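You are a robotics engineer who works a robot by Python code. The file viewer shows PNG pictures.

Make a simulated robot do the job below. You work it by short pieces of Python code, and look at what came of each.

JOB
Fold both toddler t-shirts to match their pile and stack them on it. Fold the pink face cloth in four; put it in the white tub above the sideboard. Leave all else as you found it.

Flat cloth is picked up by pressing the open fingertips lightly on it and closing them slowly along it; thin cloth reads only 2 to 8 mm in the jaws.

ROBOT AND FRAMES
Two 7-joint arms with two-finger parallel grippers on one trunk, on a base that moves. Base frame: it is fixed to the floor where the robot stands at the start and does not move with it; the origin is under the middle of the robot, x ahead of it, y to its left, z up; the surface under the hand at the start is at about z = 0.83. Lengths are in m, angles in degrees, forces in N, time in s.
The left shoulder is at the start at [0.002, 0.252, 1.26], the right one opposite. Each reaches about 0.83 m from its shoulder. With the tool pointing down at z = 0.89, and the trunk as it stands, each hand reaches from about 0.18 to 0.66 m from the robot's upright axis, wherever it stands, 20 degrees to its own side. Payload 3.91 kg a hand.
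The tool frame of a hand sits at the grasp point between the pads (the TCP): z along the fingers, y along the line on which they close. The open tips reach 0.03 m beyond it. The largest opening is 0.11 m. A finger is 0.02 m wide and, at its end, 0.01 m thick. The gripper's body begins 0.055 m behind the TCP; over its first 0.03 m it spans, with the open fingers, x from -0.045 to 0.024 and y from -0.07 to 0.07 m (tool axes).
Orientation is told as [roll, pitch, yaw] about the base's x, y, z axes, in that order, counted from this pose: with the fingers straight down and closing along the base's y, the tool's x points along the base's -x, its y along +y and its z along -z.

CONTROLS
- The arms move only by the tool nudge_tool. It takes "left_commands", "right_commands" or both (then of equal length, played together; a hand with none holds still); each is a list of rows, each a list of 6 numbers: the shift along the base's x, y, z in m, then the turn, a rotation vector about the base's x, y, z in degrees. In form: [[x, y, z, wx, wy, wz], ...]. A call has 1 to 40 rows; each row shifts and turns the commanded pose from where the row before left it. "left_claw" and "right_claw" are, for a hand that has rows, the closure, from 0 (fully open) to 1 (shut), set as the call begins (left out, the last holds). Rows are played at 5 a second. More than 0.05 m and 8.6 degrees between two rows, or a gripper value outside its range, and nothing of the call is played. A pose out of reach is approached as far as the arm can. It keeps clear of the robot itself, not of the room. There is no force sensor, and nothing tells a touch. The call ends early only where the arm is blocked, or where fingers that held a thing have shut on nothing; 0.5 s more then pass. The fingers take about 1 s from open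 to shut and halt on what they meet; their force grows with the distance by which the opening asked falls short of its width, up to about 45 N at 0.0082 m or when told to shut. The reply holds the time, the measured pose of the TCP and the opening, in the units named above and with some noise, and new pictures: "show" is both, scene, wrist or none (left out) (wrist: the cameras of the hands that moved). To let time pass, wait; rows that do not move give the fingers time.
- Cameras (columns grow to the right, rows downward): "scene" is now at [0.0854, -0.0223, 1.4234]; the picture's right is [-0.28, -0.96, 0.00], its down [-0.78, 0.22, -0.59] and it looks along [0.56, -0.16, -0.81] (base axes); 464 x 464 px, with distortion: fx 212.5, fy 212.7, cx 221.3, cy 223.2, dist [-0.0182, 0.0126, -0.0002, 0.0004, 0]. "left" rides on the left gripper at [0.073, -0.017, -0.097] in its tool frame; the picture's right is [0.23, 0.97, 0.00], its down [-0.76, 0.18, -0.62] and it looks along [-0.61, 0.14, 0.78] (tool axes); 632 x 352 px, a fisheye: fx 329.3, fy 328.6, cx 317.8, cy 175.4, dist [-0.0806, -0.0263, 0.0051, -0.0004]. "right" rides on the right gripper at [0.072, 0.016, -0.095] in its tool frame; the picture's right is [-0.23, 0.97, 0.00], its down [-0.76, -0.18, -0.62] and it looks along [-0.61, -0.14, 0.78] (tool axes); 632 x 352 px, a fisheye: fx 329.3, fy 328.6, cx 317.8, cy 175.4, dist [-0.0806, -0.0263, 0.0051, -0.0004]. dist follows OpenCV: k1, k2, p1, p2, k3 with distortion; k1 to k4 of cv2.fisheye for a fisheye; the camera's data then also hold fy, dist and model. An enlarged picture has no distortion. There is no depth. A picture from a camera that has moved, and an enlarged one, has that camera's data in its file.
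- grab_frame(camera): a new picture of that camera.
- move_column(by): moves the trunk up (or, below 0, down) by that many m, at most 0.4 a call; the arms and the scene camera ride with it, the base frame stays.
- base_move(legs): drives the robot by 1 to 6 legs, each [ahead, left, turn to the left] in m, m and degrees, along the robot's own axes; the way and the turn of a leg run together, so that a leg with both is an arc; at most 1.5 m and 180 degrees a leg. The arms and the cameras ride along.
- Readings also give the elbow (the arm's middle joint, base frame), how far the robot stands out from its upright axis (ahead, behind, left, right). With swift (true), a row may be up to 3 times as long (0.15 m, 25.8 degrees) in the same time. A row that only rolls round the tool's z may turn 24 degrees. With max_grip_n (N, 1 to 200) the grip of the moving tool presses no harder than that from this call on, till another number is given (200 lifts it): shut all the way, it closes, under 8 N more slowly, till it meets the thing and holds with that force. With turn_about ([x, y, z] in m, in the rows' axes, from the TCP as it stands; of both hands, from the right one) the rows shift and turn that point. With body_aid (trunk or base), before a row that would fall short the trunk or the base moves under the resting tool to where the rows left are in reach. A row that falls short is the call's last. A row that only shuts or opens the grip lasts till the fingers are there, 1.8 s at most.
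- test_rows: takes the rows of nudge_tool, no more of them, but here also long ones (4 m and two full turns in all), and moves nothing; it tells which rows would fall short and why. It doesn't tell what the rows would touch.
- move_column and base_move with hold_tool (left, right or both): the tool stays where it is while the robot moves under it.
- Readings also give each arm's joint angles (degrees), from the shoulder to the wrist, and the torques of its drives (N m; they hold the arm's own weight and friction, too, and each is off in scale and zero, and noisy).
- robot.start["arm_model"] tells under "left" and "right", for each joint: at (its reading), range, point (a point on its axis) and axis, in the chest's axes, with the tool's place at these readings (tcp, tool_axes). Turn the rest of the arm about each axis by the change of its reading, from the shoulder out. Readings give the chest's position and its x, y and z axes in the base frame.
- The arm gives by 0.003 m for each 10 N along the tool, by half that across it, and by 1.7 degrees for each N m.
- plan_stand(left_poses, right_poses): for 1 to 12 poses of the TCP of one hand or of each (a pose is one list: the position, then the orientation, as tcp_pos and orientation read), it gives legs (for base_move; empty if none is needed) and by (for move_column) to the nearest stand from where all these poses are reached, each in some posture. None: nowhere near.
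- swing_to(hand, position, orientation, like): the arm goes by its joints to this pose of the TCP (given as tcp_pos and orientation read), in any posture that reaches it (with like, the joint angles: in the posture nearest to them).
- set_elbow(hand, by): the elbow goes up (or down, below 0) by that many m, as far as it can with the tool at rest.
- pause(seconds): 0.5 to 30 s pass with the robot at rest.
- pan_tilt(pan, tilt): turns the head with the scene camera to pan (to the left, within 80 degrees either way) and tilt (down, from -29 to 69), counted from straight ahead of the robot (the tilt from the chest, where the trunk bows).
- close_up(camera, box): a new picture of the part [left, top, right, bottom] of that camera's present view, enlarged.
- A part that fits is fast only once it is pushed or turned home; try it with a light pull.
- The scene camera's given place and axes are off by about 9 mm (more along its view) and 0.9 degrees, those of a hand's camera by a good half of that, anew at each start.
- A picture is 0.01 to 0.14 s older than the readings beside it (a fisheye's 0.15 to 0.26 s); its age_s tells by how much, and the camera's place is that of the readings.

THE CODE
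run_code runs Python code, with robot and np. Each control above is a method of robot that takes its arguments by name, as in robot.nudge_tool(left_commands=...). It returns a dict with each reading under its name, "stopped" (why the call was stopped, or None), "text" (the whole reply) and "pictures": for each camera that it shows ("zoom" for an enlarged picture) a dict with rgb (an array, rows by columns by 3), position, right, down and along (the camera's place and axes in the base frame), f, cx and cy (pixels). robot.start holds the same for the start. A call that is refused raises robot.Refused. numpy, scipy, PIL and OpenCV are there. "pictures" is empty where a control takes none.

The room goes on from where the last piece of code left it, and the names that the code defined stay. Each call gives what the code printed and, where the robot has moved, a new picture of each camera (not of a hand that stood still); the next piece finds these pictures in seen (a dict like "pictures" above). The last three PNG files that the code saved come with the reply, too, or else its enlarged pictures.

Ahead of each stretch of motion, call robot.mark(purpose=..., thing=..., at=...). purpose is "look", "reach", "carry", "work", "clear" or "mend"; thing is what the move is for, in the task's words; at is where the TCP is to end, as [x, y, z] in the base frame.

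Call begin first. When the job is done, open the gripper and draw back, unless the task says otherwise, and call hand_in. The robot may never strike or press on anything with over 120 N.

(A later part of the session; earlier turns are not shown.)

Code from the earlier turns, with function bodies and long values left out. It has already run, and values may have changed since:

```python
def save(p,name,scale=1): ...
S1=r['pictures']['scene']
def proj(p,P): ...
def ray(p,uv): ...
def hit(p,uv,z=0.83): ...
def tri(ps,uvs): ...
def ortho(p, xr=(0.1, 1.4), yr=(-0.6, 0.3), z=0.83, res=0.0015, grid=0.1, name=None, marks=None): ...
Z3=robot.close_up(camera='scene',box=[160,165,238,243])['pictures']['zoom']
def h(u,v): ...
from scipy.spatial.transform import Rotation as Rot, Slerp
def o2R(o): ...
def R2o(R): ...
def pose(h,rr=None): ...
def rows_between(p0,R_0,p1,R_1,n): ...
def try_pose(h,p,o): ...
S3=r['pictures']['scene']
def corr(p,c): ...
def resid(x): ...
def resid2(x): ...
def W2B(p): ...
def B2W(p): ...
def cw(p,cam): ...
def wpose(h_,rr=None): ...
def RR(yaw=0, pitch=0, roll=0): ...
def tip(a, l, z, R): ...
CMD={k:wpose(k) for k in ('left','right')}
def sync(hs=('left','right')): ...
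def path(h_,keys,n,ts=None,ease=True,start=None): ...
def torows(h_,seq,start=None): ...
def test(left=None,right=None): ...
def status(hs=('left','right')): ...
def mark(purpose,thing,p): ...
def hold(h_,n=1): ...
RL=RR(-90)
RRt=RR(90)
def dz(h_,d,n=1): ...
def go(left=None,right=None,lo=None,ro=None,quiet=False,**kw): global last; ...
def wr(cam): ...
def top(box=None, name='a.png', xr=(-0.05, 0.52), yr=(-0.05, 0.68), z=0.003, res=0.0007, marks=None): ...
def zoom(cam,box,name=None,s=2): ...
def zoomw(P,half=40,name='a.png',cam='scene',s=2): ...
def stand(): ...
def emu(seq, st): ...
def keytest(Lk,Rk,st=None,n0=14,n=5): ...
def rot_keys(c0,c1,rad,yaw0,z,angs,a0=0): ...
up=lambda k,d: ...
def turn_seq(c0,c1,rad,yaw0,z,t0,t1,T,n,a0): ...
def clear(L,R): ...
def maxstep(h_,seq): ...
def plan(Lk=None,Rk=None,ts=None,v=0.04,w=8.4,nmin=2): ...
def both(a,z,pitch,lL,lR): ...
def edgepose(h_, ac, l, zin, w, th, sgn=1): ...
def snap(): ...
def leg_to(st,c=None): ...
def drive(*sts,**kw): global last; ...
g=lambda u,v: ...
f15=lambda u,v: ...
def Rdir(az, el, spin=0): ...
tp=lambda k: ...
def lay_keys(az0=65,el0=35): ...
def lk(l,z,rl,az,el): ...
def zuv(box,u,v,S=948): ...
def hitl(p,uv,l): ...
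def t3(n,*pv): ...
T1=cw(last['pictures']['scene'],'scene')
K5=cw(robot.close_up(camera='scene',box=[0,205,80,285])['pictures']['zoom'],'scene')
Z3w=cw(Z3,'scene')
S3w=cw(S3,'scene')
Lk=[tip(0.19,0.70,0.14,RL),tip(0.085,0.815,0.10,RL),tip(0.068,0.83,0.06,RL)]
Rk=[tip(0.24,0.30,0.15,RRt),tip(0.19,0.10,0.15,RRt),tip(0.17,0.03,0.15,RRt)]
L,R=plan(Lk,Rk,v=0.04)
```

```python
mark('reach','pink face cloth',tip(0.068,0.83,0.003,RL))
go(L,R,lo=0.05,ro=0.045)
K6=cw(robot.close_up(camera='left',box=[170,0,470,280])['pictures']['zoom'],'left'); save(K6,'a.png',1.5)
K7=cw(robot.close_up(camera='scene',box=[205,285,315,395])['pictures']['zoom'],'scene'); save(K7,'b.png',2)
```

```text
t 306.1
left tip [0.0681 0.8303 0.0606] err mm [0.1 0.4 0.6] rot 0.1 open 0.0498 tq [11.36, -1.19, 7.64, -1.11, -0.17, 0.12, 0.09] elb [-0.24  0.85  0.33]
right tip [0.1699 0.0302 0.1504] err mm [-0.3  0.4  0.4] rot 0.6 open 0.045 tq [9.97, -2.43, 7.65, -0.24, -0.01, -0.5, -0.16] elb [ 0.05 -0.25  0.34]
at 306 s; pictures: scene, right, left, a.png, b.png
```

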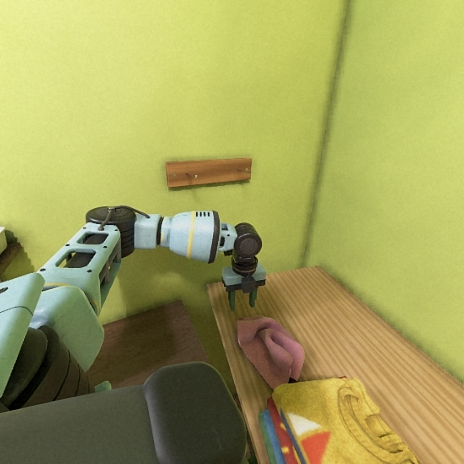

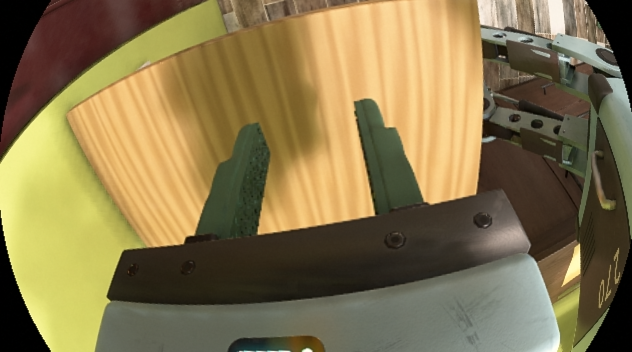

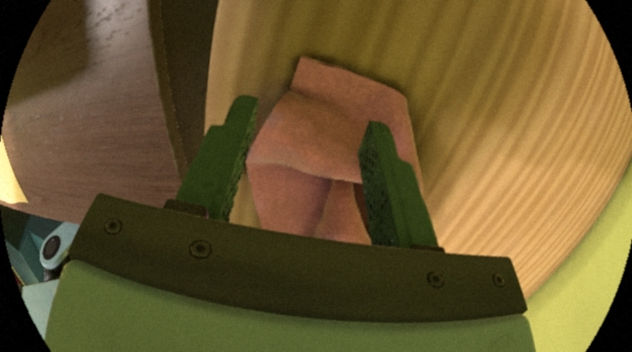

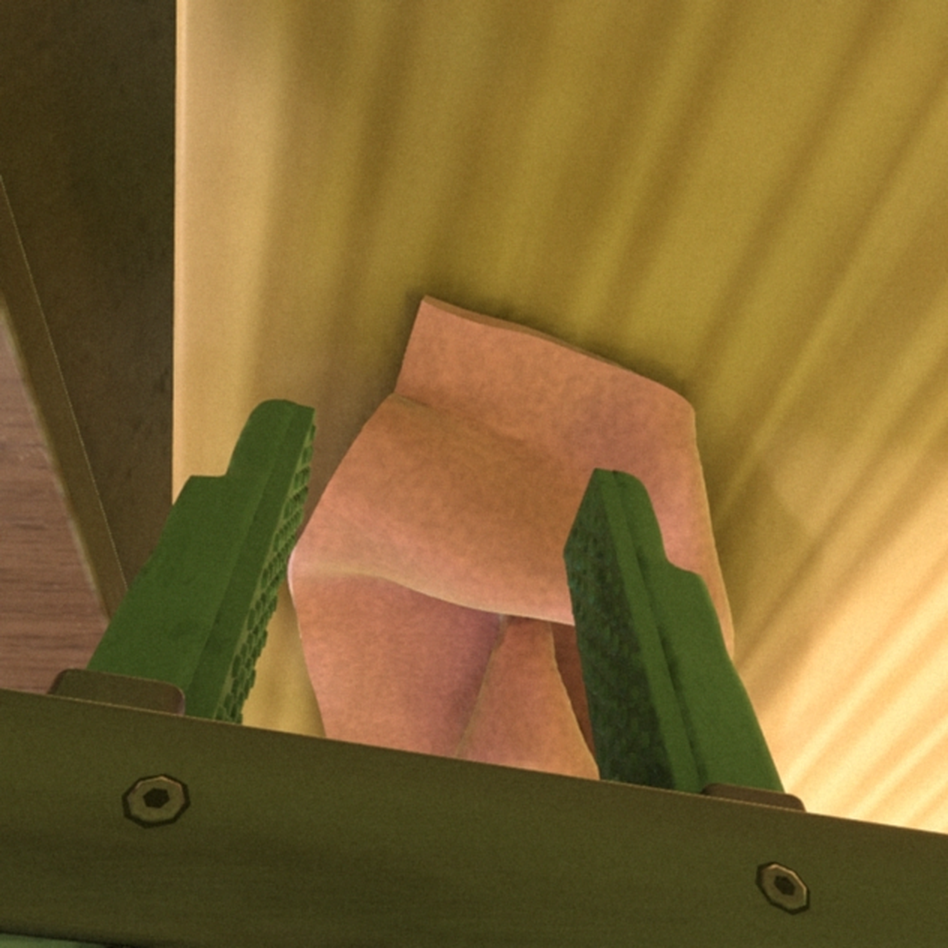

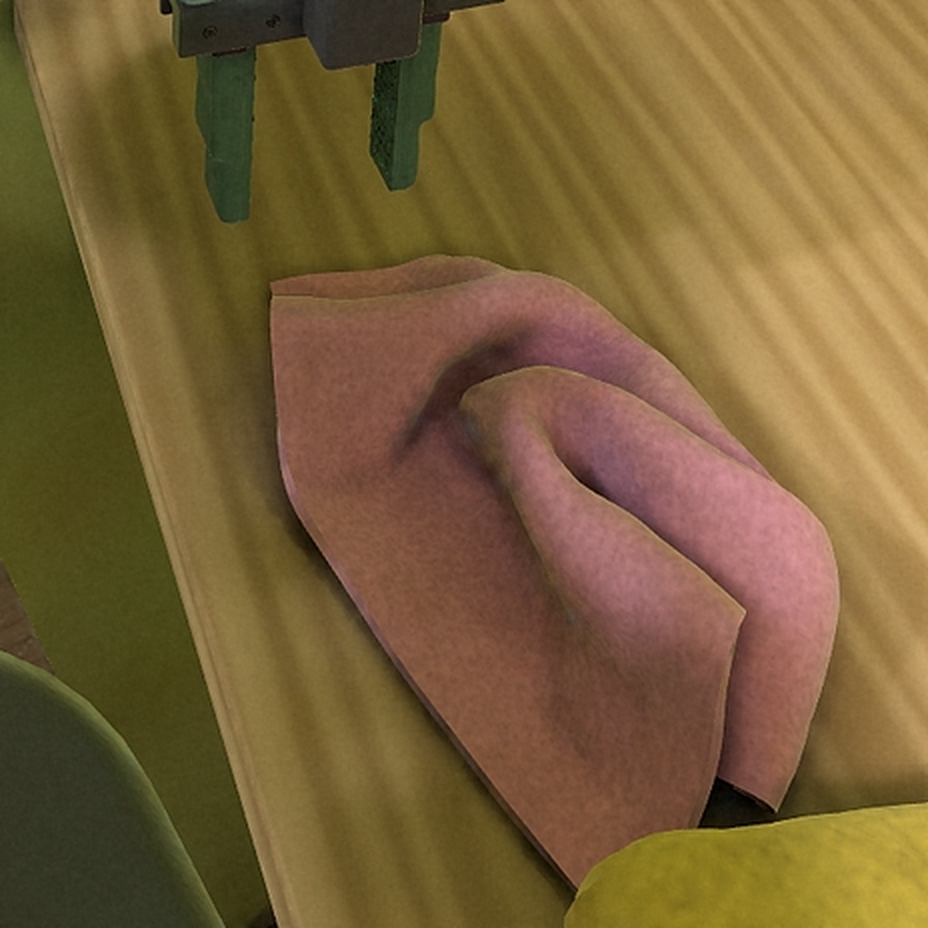

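```python
print('corner',tri([K6,K7],[f15(425,297),h(272,283)]),hit(K6,f15(425,297),0.003),hit(K7,h(272,283),0.003))
print('valley',hit(K6,f15(395,393),0.004))
print('ridge',tri([K6,K7],[f15(292,560),h(274,296)]))
print('left edge',hit(K6,f15(540,335),0.003),hit(K6,f15(693,405),0.008),tri([K6,K7],[f15(690,402),h(435,255)]))
print('valley2',hit(K6,f15(520,450),0.004))
```

```text
corner (array([0.058 , 0.8439, 0.0056]), [0.0014, 0.0014]) [[0.0594 0.8427 0.003 ]] [[0.0575 0.8464 0.003 ]]
valley [[0.0568 0.8186 0.004 ]]
ridge (array([0.0409, 0.7983, 0.0513]), [0.0003, 0.0003])
left edge [[0.0876 0.8402 0.003 ]] [[0.1279 0.8339 0.008 ]] (array([0.1208, 0.8367, 0.0122]), [0.004, 0.004])
valley2 [[0.091  0.8106 0.004 ]]
at 306 s; pictures: none, as the robot has not moved
```

```python
ac,lc=0.076,0.827
Lk=[tip(ac,lc+0.002,0.03,RR(-90,-1)),edgepose('left',ac,lc,0.0016,0.05,2)]
L,_=plan(Lk,None,v=0.018); print(len(L))
go(L,None)
zoom('left',[190,20,450,280],'a.png',1.5)
```

```text
4
t 307.3
left tip [0.0765 0.8268 0.0039] err mm [ 0.4 -0.2  3.2] rot 0.1 open 0.0498 tq [8.97, -0.53, 5.34, -0.78, 0.22, 0.26, 0.05] elb [-0.22  0.85  0.32]
at 307 s; pictures: scene, left, a.png
```

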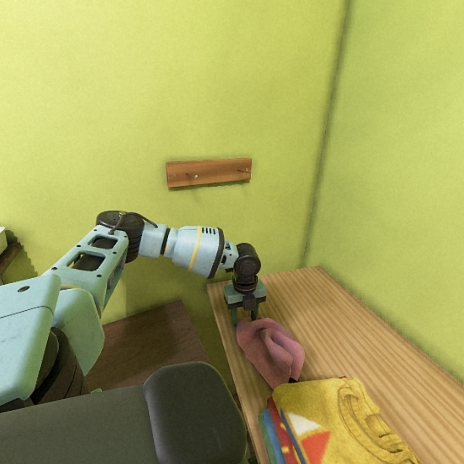

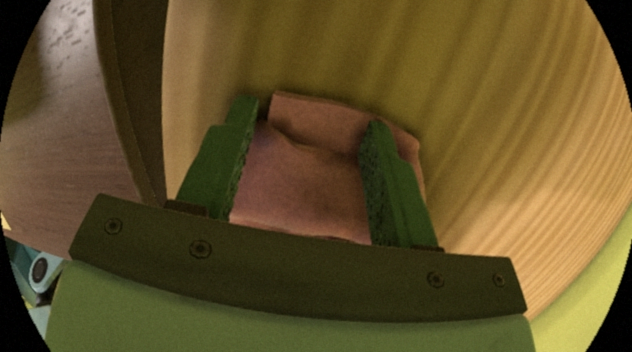

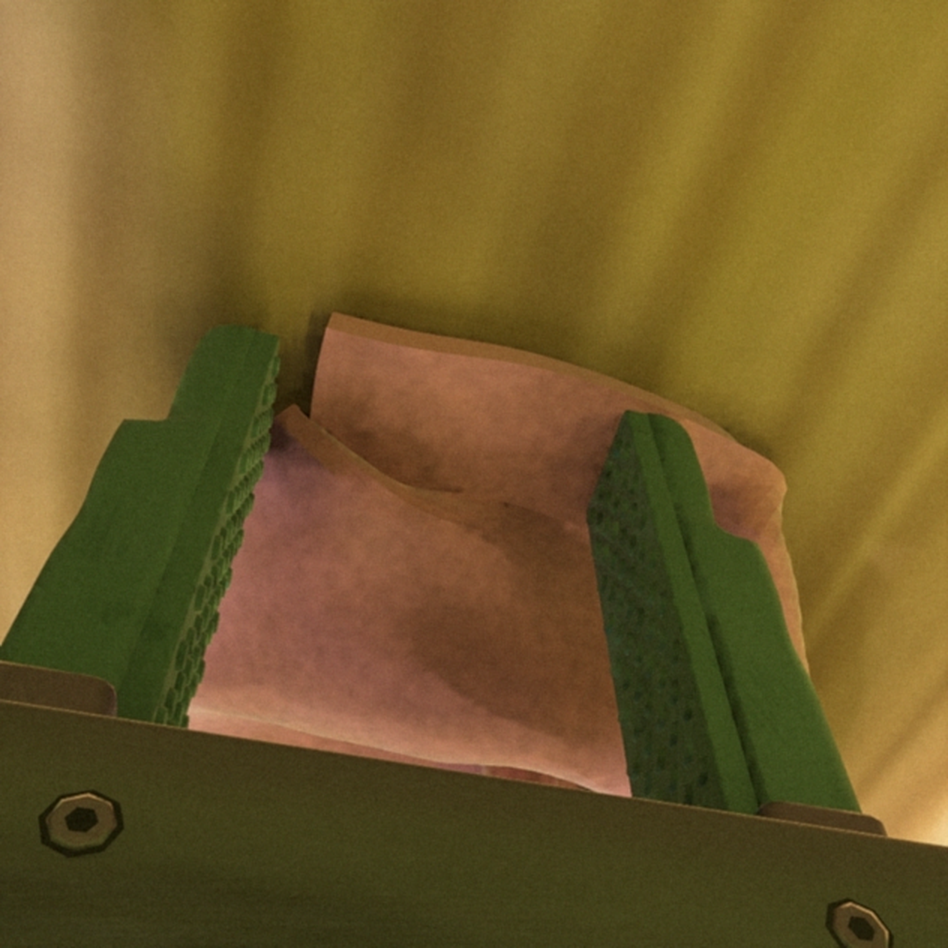

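```python
lc=0.862
L,_=plan([edgepose('left',ac,lc,0.0026,0.05,2)],None,v=0.012); print(len(L))
go(L,None)
zoom('left',[190,20,450,280],'a.png',1.5)
```

```text
4
t 308.6
left tip [0.0762 0.8611 0.0029] err mm [ 0.1 -0.8  1.2] rot 0.4 open 0.0498 tq [9.91, 1.48, 6.35, -2.4, -0.39, 0.09, 0.1] elb [-0.23  0.85  0.31]
at 309 s; pictures: scene, left, a.png
```

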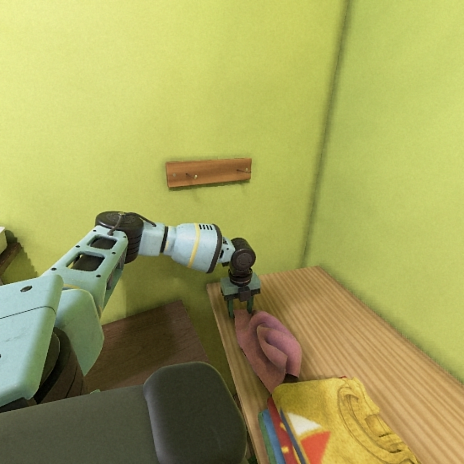

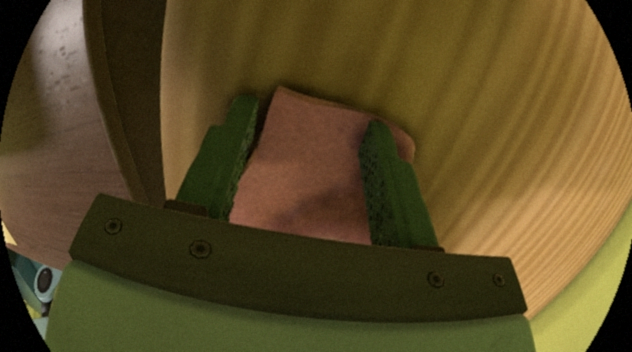

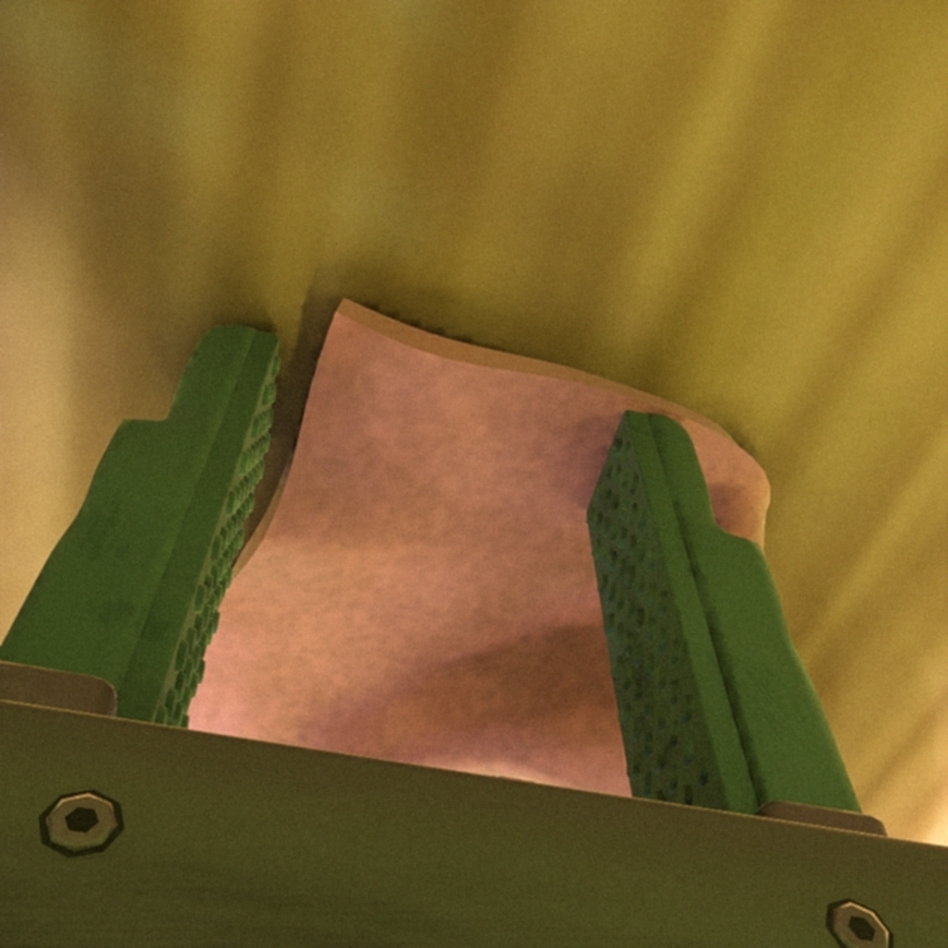

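```python
for w,th in [(0.036,3),(0.024,4.5),(0.014,6)]:
    L,_=plan([edgepose('left',ac,lc,0.0018,w,th)],None,nmin=2)
    go(L,None,lo=w,quiet=True)
go(hold('left',2),None,lo=0.0)
zoom('left',[190,20,450,280],'a.png',1.5)
```

```text
t 311.9
left tip [0.0763 0.8618 0.0031] err mm [ 0.1 -0.4  2. ] rot 0.6 open 0.0045 tq [9.6, 1.16, 6.25, -1.95, -0.04, 0.17, -0.06] elb [-0.24  0.85  0.31]
at 312 s; pictures: scene, left, a.png
```

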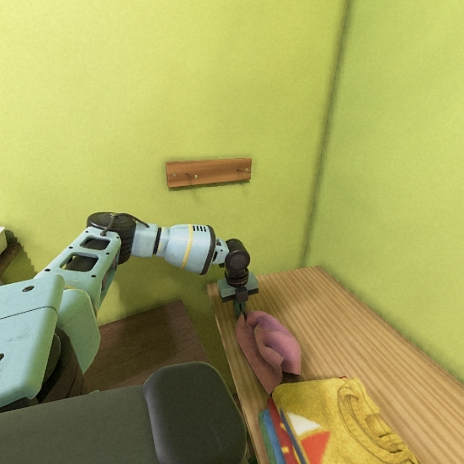

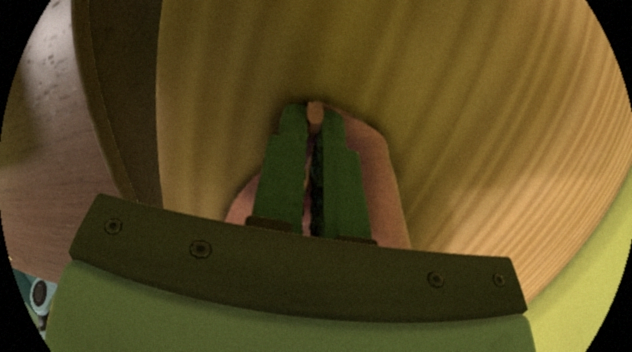

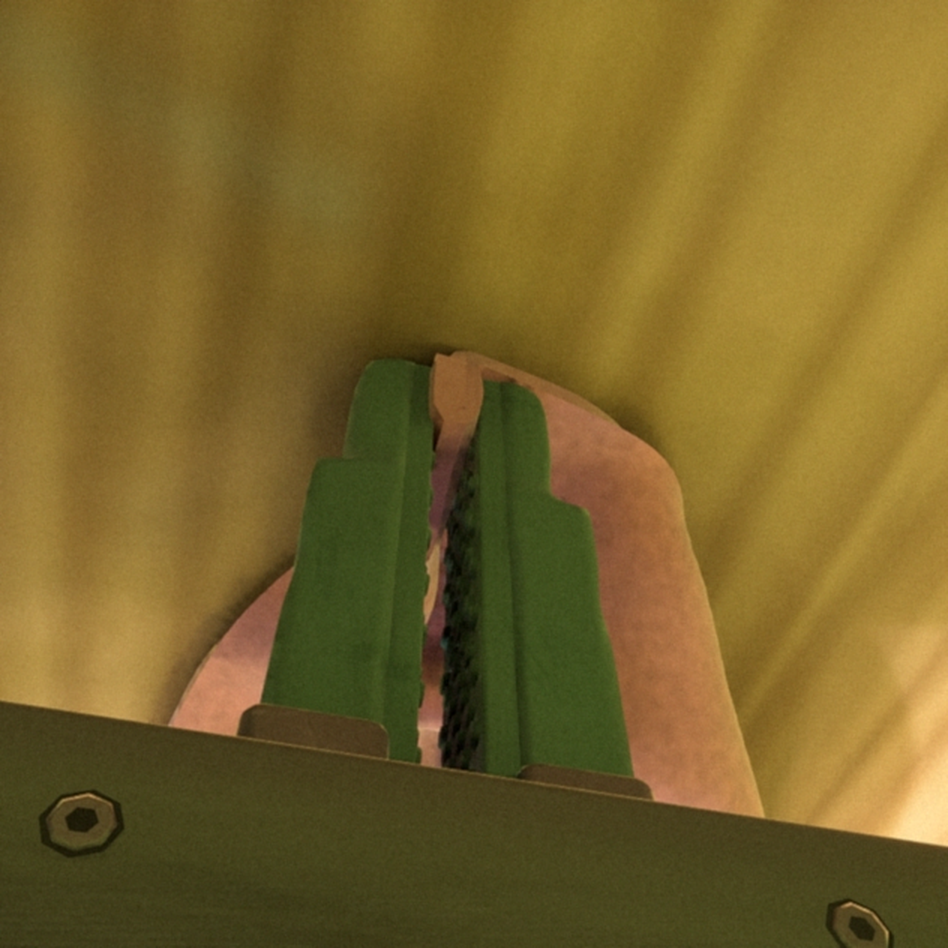

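```python
Lk=[tip(0.085,0.855,0.06,RR(-90,-5)),tip(0.12,0.82,0.2,RR(-90,-5)),tip(0.17,0.78,0.34,RR(-85,-8)),tip(0.215,0.76,0.43,RR(-78,-12))]
L,_=plan(Lk,None,v=0.035); print(len(L)); test(L,None)
keytest([tip(0.32,0.57,0.43,RR(-90,-12)),tip(0.30,0.25,0.38,RR(-90,-12)),tip(0.29,0.14,0.33,RR(-90,-10)),tip(0.09,0.33,0.03,RR(-90,-10))],None,(-0.245,0.19,0))
keytest([tip(0.32,0.57,0.43,RR(-90,-12)),tip(0.27,0.25,0.38,RR(-90,-12)),tip(0.26,0.16,0.33,RR(-90,-10)),tip(0.09,0.33,0.03,RR(-90,-10))],None,(-0.245,0.17,-2))
```

```text
18
max step [(np.float64(0.034), np.float64(1.9))] every row is in reach
[-0.24  0.19  0.  ] every row is in reach
[-0.24  0.17 -2.  ] every row is in reach
at 312 s; pictures: scene
```

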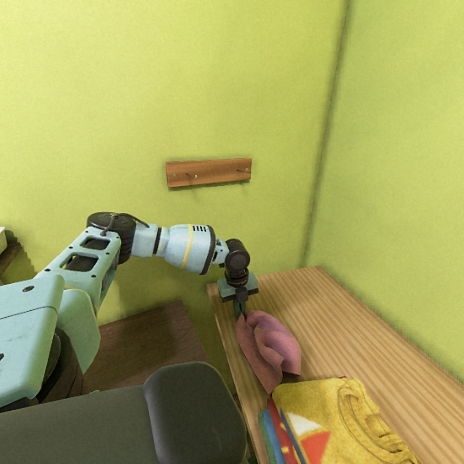

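```python
mark('carry','pink face cloth',tip(0.09,0.33,0.03,RL))
go(L,None)
K8=cw(robot.close_up(camera='scene',box=[190,150,400,360])['pictures']['zoom'],'scene'); save(K8,'a.png',2)
```

```text
t 315.9
left tip [0.2158 0.7596 0.4304] err mm [ 0.7 -0.5  0.4] rot 0.3 open 0.0045 tq [17.34, -3.95, 5.51, -2.39, -0.23, 0.52, 0.09] elb [-0.09  0.76  0.47]
at 316 s; pictures: scene, left, a.png
```

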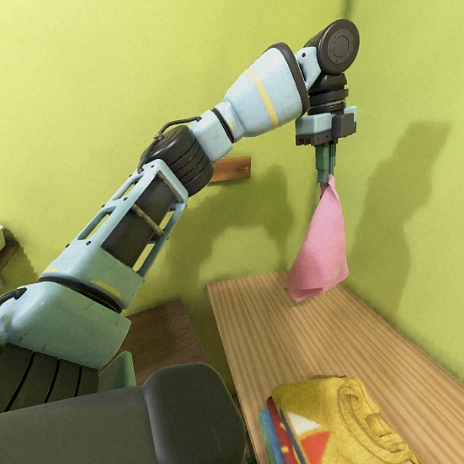

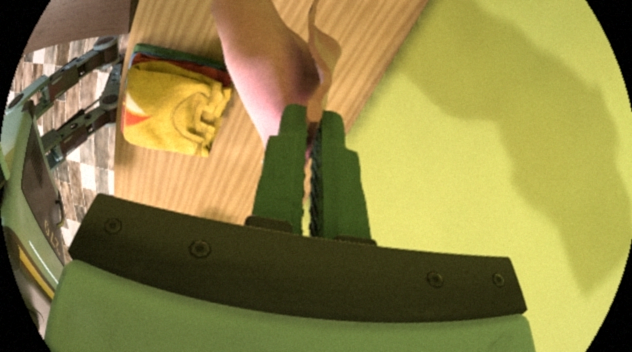

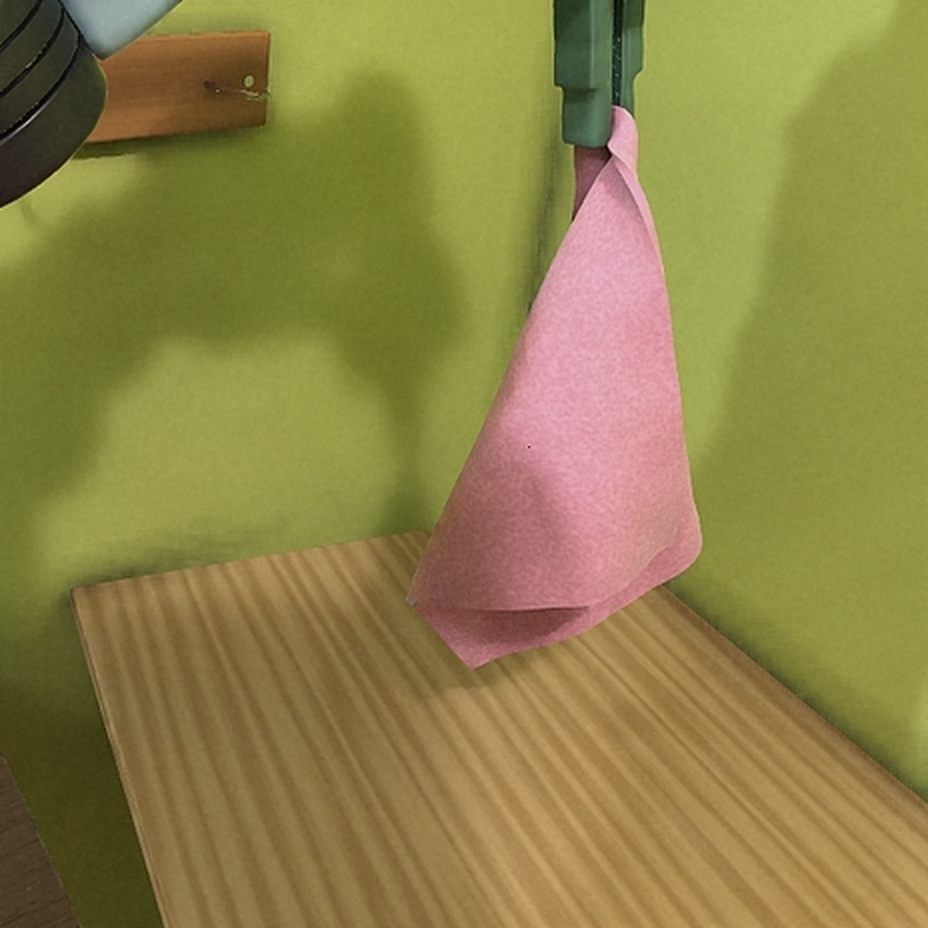

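```python
K9=cw(robot.close_up(camera='left',box=[150,0,430,30])['pictures']['zoom'],'left'); save(K9,'a.png',1.5)
K10=cw(robot.close_up(camera='left',box=[200,0,380,2+20])['pictures']['zoom'],'left'); save(K10,'b.png',1.5)
```

```text
at 320 s; pictures: a.png, b.png
```

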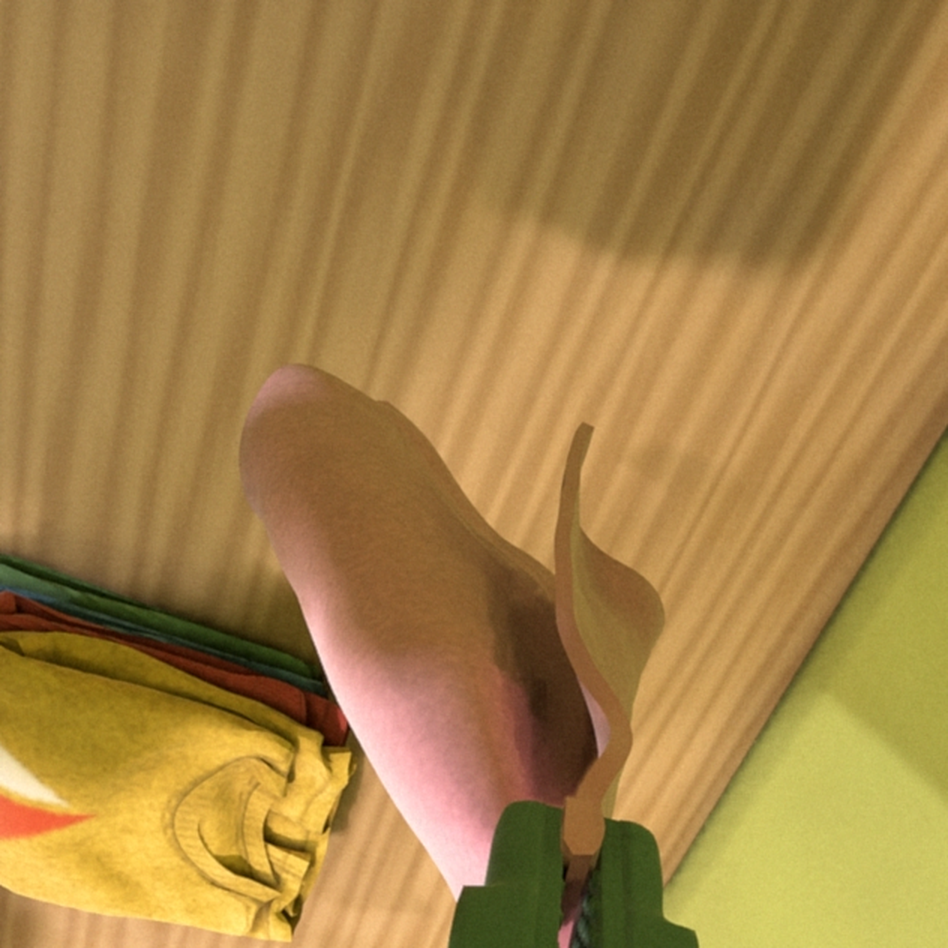

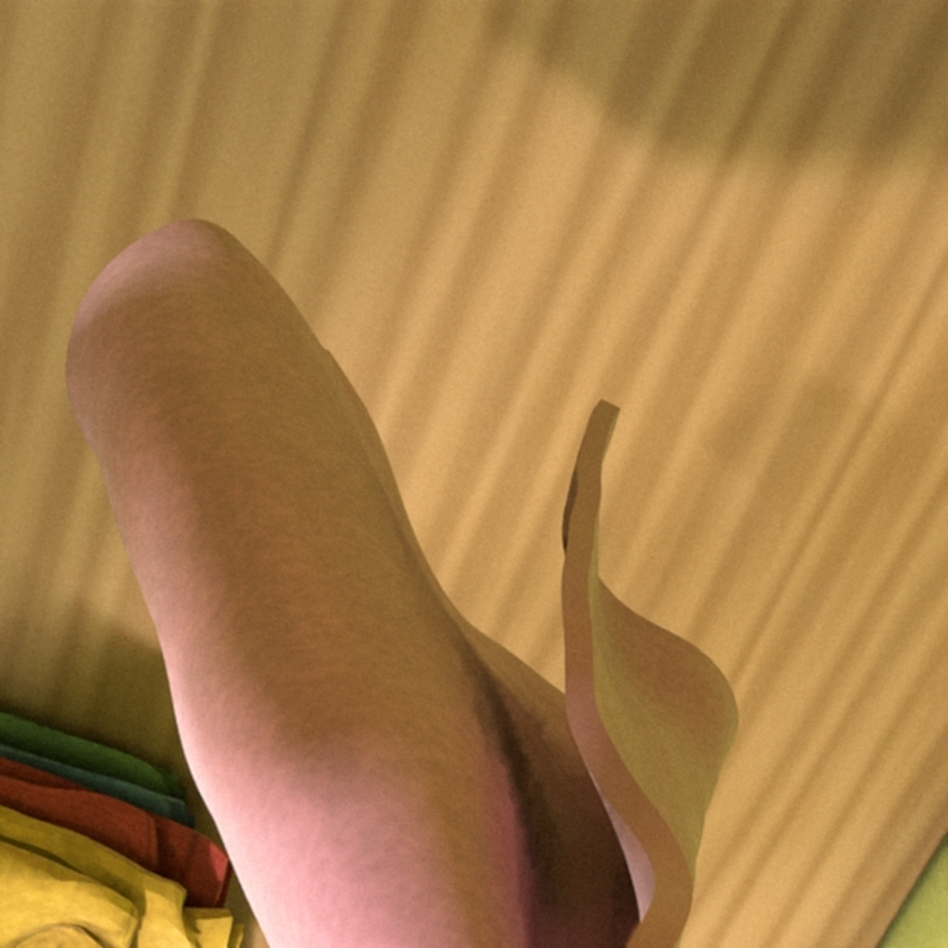

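```python
drive((-0.245,0.185,0))
print(CMD['left'][0],CMD['right'][0])
last=robot.pan_tilt(pan=0,tilt=36); sync()
```

```text
t 323.6 stand [-0.2421  0.1828  0.1   ] None ['stands out: [0.61, 0.28, 0.52, 0.63]']
[0.3163 0.5658 0.4603] [ 0.1076 -0.134   0.1801]
at 326 s; pictures: scene, right, left
```

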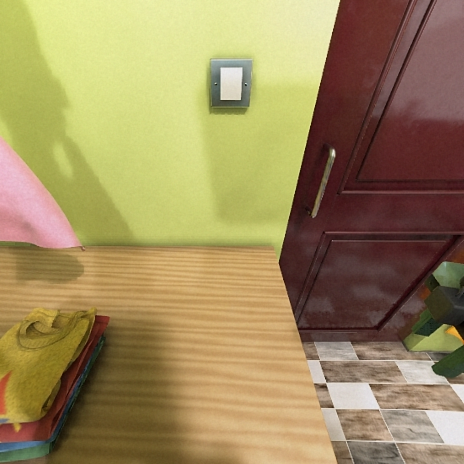

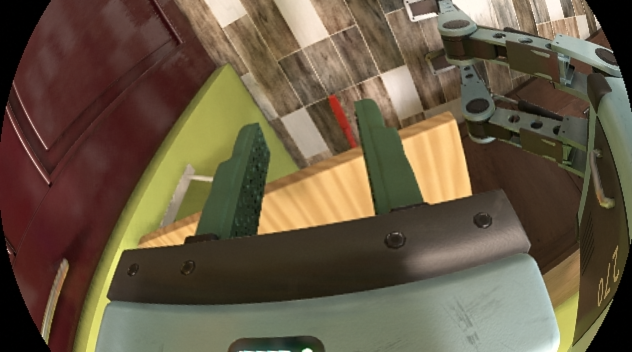

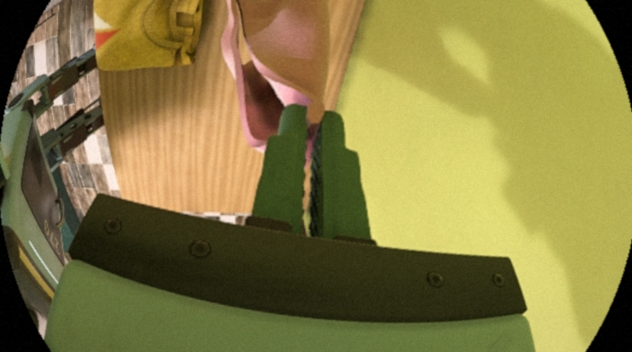

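```python
Lk=[tip(0.325,0.42,0.42,RR(-90,-12)),tip(0.29,0.25,0.385,RR(-90,-10))]
Rk=[tip(0.11,-0.10,0.14,RR(82)),tip(0.12,-0.05,0.13,RRt)]
L,R=plan(Lk,Rk,v=0.032); print(len(L)); test(L,R); clear(L,R)
go(L,R)
M1=cw(robot.close_up(camera='scene',box=[60,30,340,310])['pictures']['zoom'],'scene'); save(M1,'a.png',2)
M2=cw(robot.close_up(camera='left',box=[170,0,430,60])['pictures']['zoom'],'left'); save(M2,'b.png',1.5)
```

```text
13
max step [(np.float64(0.031), np.float64(0.7)), (np.float64(0.008), np.float64(1.3))] every row is in reach
min hand distance 0.413, nearest to wall a=0.376
t 331.2
left tip [0.29   0.2501 0.3848] err mm [-0.1  0.1 -0.2] rot 0.1 open 0.0045 tq [18.14, 2.44, 5.9, -4.33, -0.16, 0.31, -0.1] elb [0.09 0.49 0.49]
right tip [ 0.1197 -0.0502  0.1306] err mm [-0.3 -0.2  0.6] rot 0.2 open 0.045 tq [12.5, -0.83, 8.24, 0.2, -0.05, -0.41, -0.19] elb [ 0.01 -0.34  0.33]
at 332 s; pictures: scene, right, left, a.png, b.png
```

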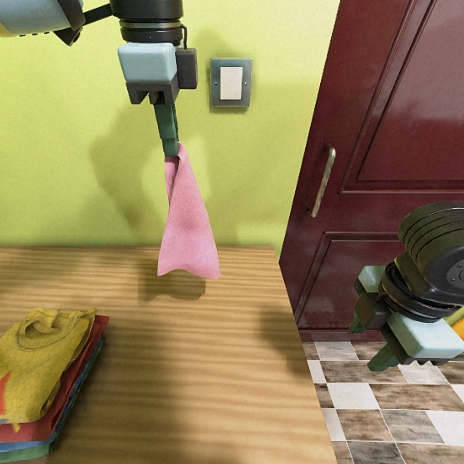

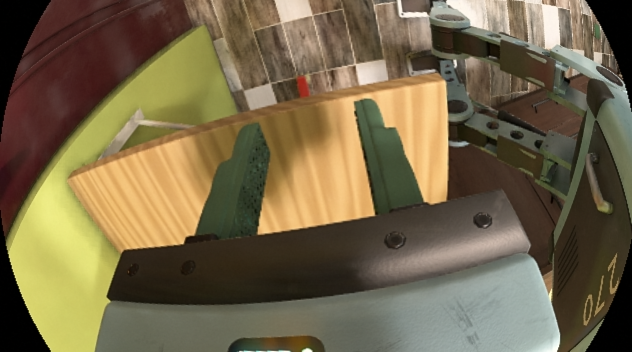

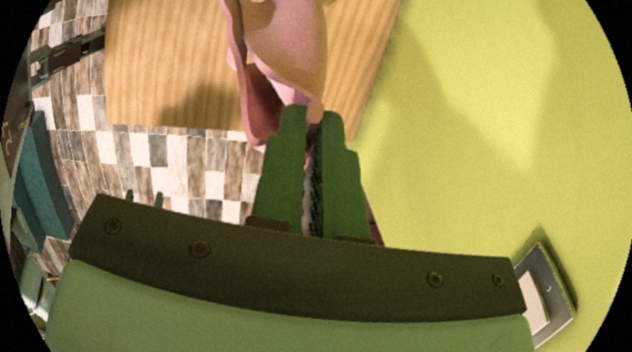

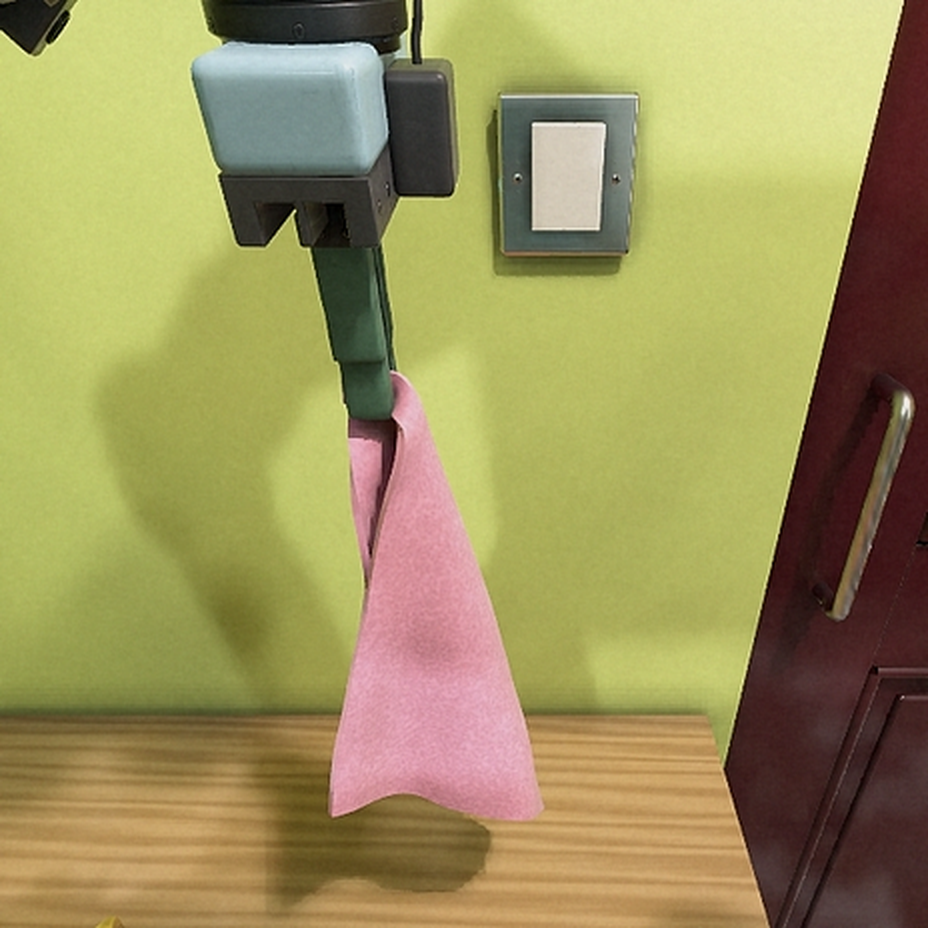

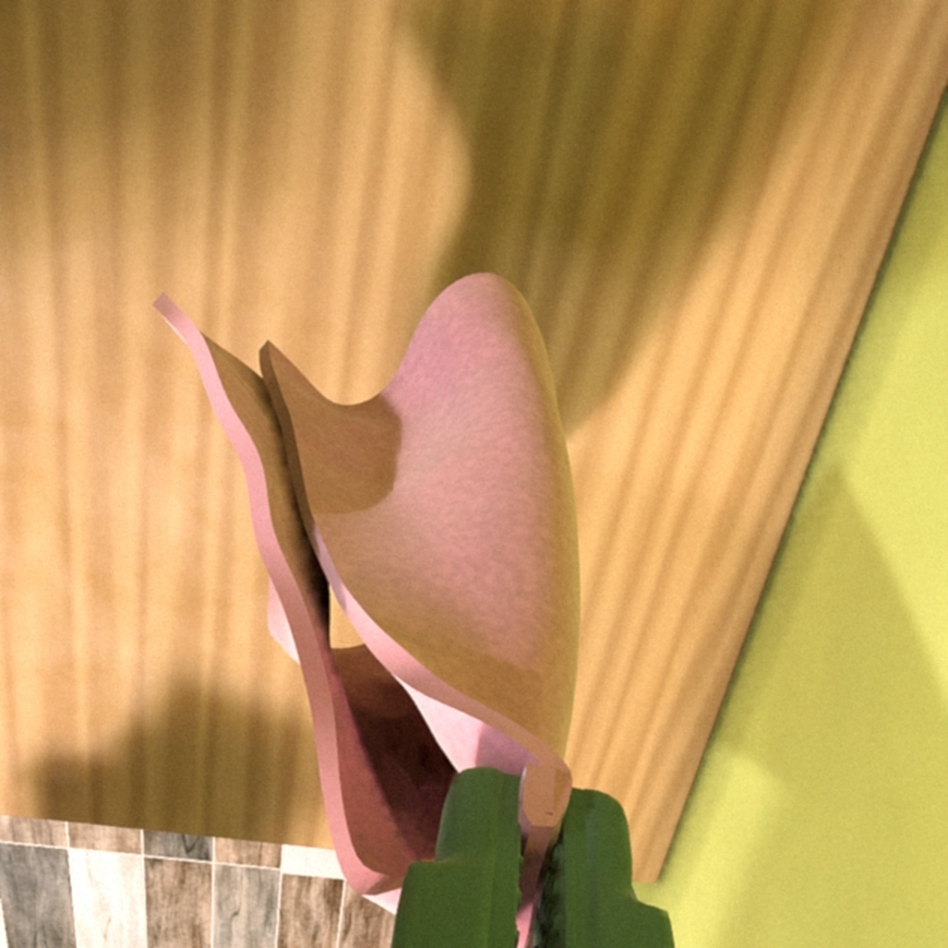

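```python
M1=cw(robot.close_up(camera='scene',box=[110,130,270,290])['pictures']['zoom'],'scene'); save(M1,'a.png',2)
M2=cw(robot.close_up(camera='left',box=[170,0,430,60])['pictures']['zoom'],'left'); save(M2,'b.png',1.5)
for k in [(0.12,0.14,0.35,-10),(0.11,0.10,0.35,0),(0.10,0.18,0.35,-25)]:
    print(k); test(*plan([tip(k[0],k[1],k[2],RR(k[3],-5)),tip(0.25,0.24,0.2,RR(k[3],10)),tip(0.38,0.33,0.025,RR(k[3]-30,10))],None))
```

```text
(0.12, 0.14, 0.35, -10)
max step [(np.float64(0.04), np.float64(6.6))] every row is in reach
(0.11, 0.1, 0.35, 0)
max step [(np.float64(0.039), np.float64(6.4))] every row is in reach
(0.1, 0.18, 0.35, -25)
max step [(np.float64(0.039), np.float64(5.8))] every row is in reach
at 335 s; pictures: scene, a.png, b.png
```

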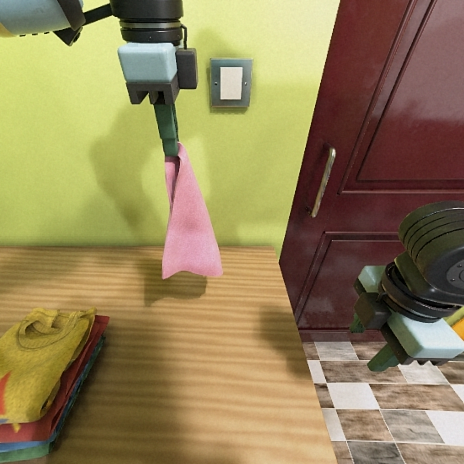

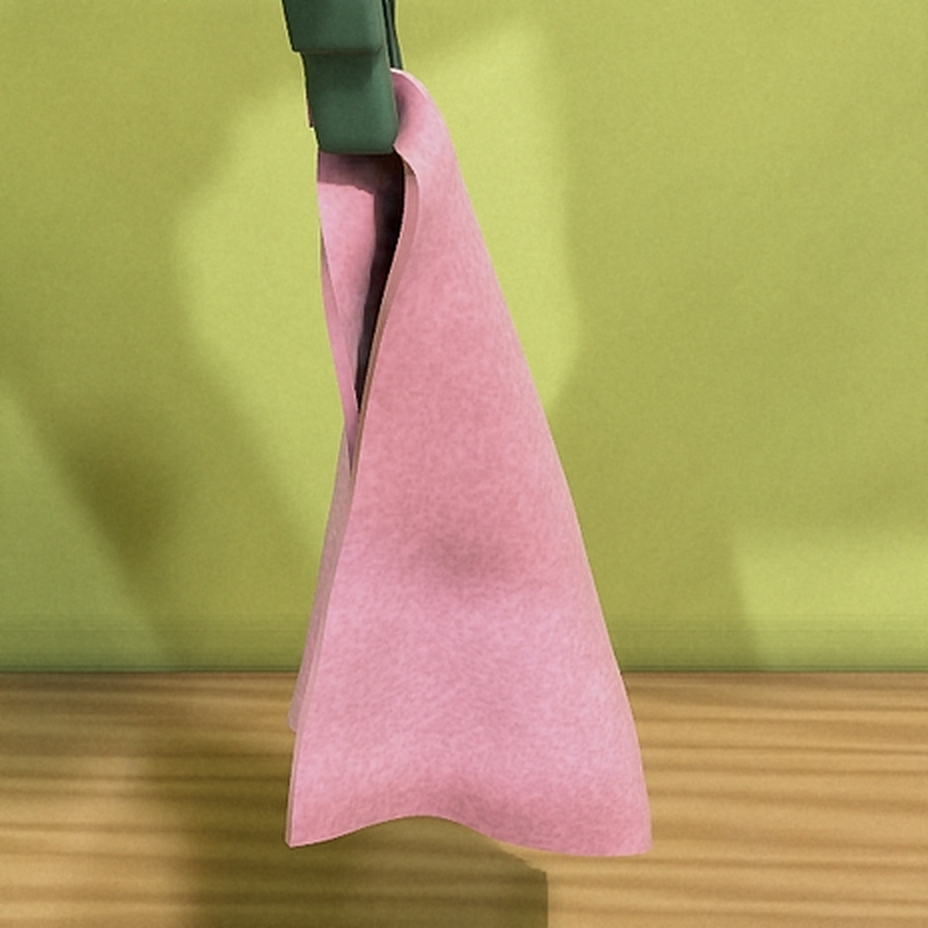

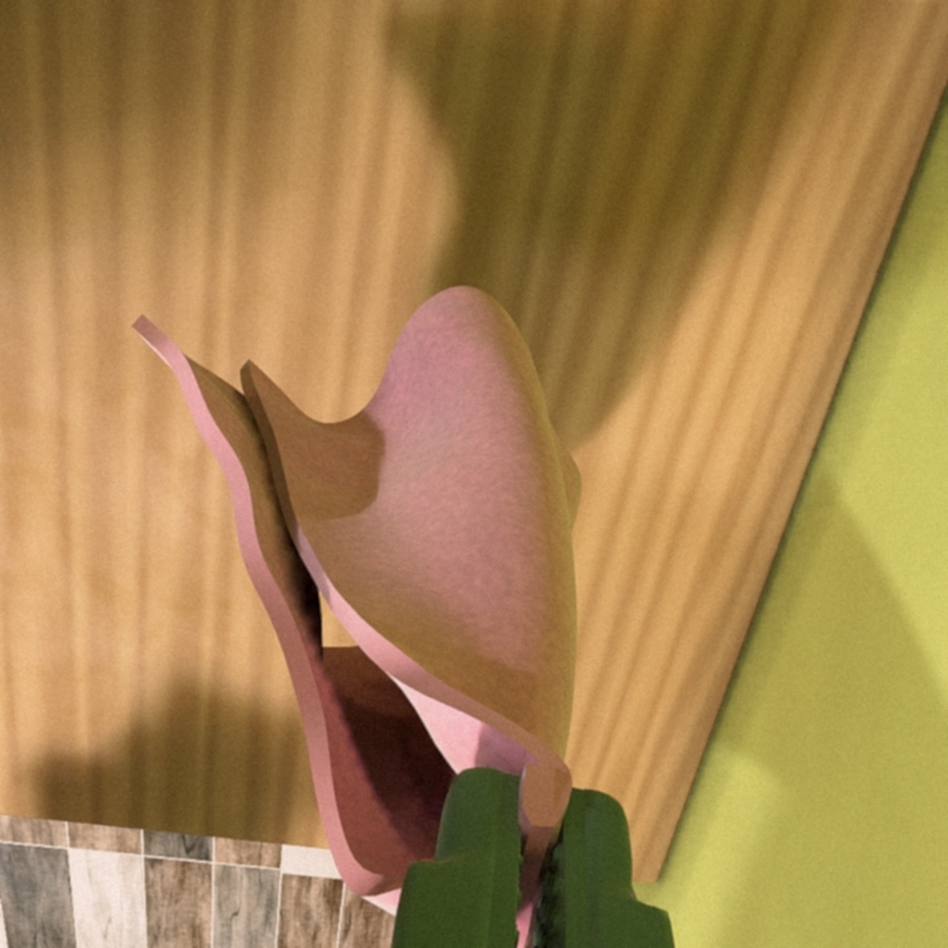

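```python
print('C2',tri([M1,M2],[h(288,845),f15(138,320)]))
print('lobe',tri([M1,M2],[h(290,728),f15(460,287)]))
def hits(p,uv,zs): return [np.round(hit(p,uv,z)[0],3) for z in zs]
print('C4',hits(M2,f15(247,365),(0.15,0.18)))
print('back lobe',hits(M2,f15(580,490),(0.07,0.1)))
print('right lobe',hits(M1,h(650,850),(0.12,0.15)))
```

```text
C2 (array([0.2075, 0.2823, 0.1989]), [0.0047, 0.0047])
lobe (array([0.291 , 0.3059, 0.1647]), [0.0057, 0.0057])
C4 [array([0.234, 0.266, 0.15 ]), array([0.236, 0.271, 0.18 ])]
back lobe [array([0.368, 0.236, 0.07 ]), array([0.36 , 0.242, 0.1  ])]
right lobe [array([0.268, 0.177, 0.12 ]), array([0.243, 0.177, 0.15 ])]
at 335 s; pictures: none, as the robot has not moved
```

```python
def Rz(d): return Rot.from_euler('z',d,degrees=True).as_matrix()
def Rhand(az,down):
    # right hand: from RRt (fingers down) swung to point along azimuth az, 'down' degrees under level; closing line stays level
    return Rz(az-90)@RR(90,0,90-down)
print(Rhand(90,25).round(2), Rhand(50,25).round(2))
RLh=Rz(95)@RR(-90,-10)
Lk=[tip(0.285,0.265,0.392,Rz(48)@RR(-90,-10)),tip(0.28,0.275,0.40,RLh)]
C2e=np.array([0.28,0.275,0.40])+Rz(95)@np.array([-0.083,0.032,-0.186]); print(C2e)
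Rg=Rhand(55,25); pre=C2e-0.10*Rg[:,2]
Rk=[tip(0.15,0.02,0.2,Rhand(75,60)),tip(*pre,Rg)]
L,R=plan(Lk,Rk,v=0.03,w=6); print(len(L)); test(L,R); clear(L,R)
```

```text
[[-0.   -1.    0.  ]
 [-0.42  0.    0.91]
 [-0.91  0.   -0.42]] [[-0.27 -0.77  0.58]
 [-0.32  0.64  0.69]
 [-0.91  0.   -0.42]]
[0.2554 0.1895 0.214 ]
20
max step [(np.float64(0.002), np.float64(6.0)), (np.float64(0.012), np.float64(4.6))] every row is in reach
min hand distance 0.322, nearest to wall a=0.357
at 335 s; pictures: scene
```

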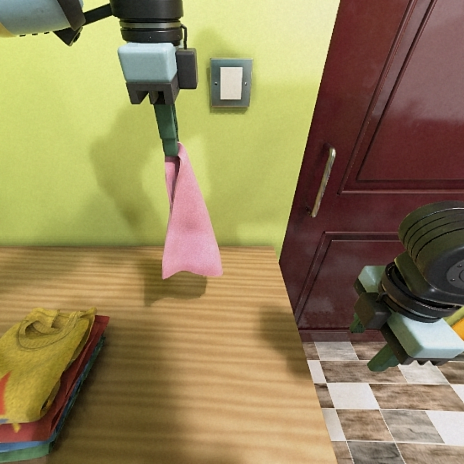

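```python
g=C2e+0.022*Rg[:,2]
Rk2=[tip(*g,Rg),tip(0.21,0.14,0.25,Rhand(72,55)),tip(0.13,0.10,0.28,RRt)]
Lk2=[Lk[-1],tip(0.21,0.30,0.35,RR(-42,-5)),tip(0.13,0.31,0.28,RL)]
L2=path('left',Lk2,18,start=Lk[-1]); R2=path('right',Rk2,18,start=Rk[-1])
test(L+L2,R+R2); clear(L+L2,R+R2)
```

```text
max step [(np.float64(0.017), np.float64(6.8)), (np.float64(0.031), np.float64(6.6))] every row is in reach
min hand distance 0.210, nearest to wall a=0.357
at 335 s; pictures: scene
```

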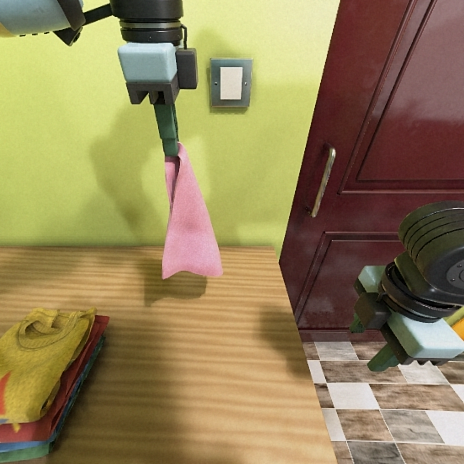

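```python
mark('reach','pink face cloth',tip(*g,Rg))
go(L,R,ro=0.05)
M1=cw(robot.close_up(camera='scene',box=[90,110,290,310])['pictures']['zoom'],'scene'); save(M1,'a.png',2)
M3=cw(robot.close_up(camera='right',box=[170,0,450,260])['pictures']['zoom'],'right'); save(M3,'b.png',1.5)
M2=cw(robot.close_up(camera='left',box=[170,0,430,60])['pictures']['zoom'],'left'); save(M2,'c.png',1.5)
```

```text
t 339.7
left tip [0.2802 0.2751 0.4004] err mm [0.3 0.1 0.5] rot 0.2 open 0.0045 tq [18.73, 2.11, 4.49, -4.87, -0.18, -0.03, 0.03] elb [0.08 0.45 0.52]
right tip [0.2032 0.1154 0.2564] err mm [-0.1  0.1  0.3] rot 0.4 open 0.0501 tq [12.24, 0.2, 8.04, 0.15, -0.33, 0.34, -0.21] elb [ 0.01 -0.34  0.3 ]
at 342 s; pictures: scene, right, left, a.png, b.png, c.png
```

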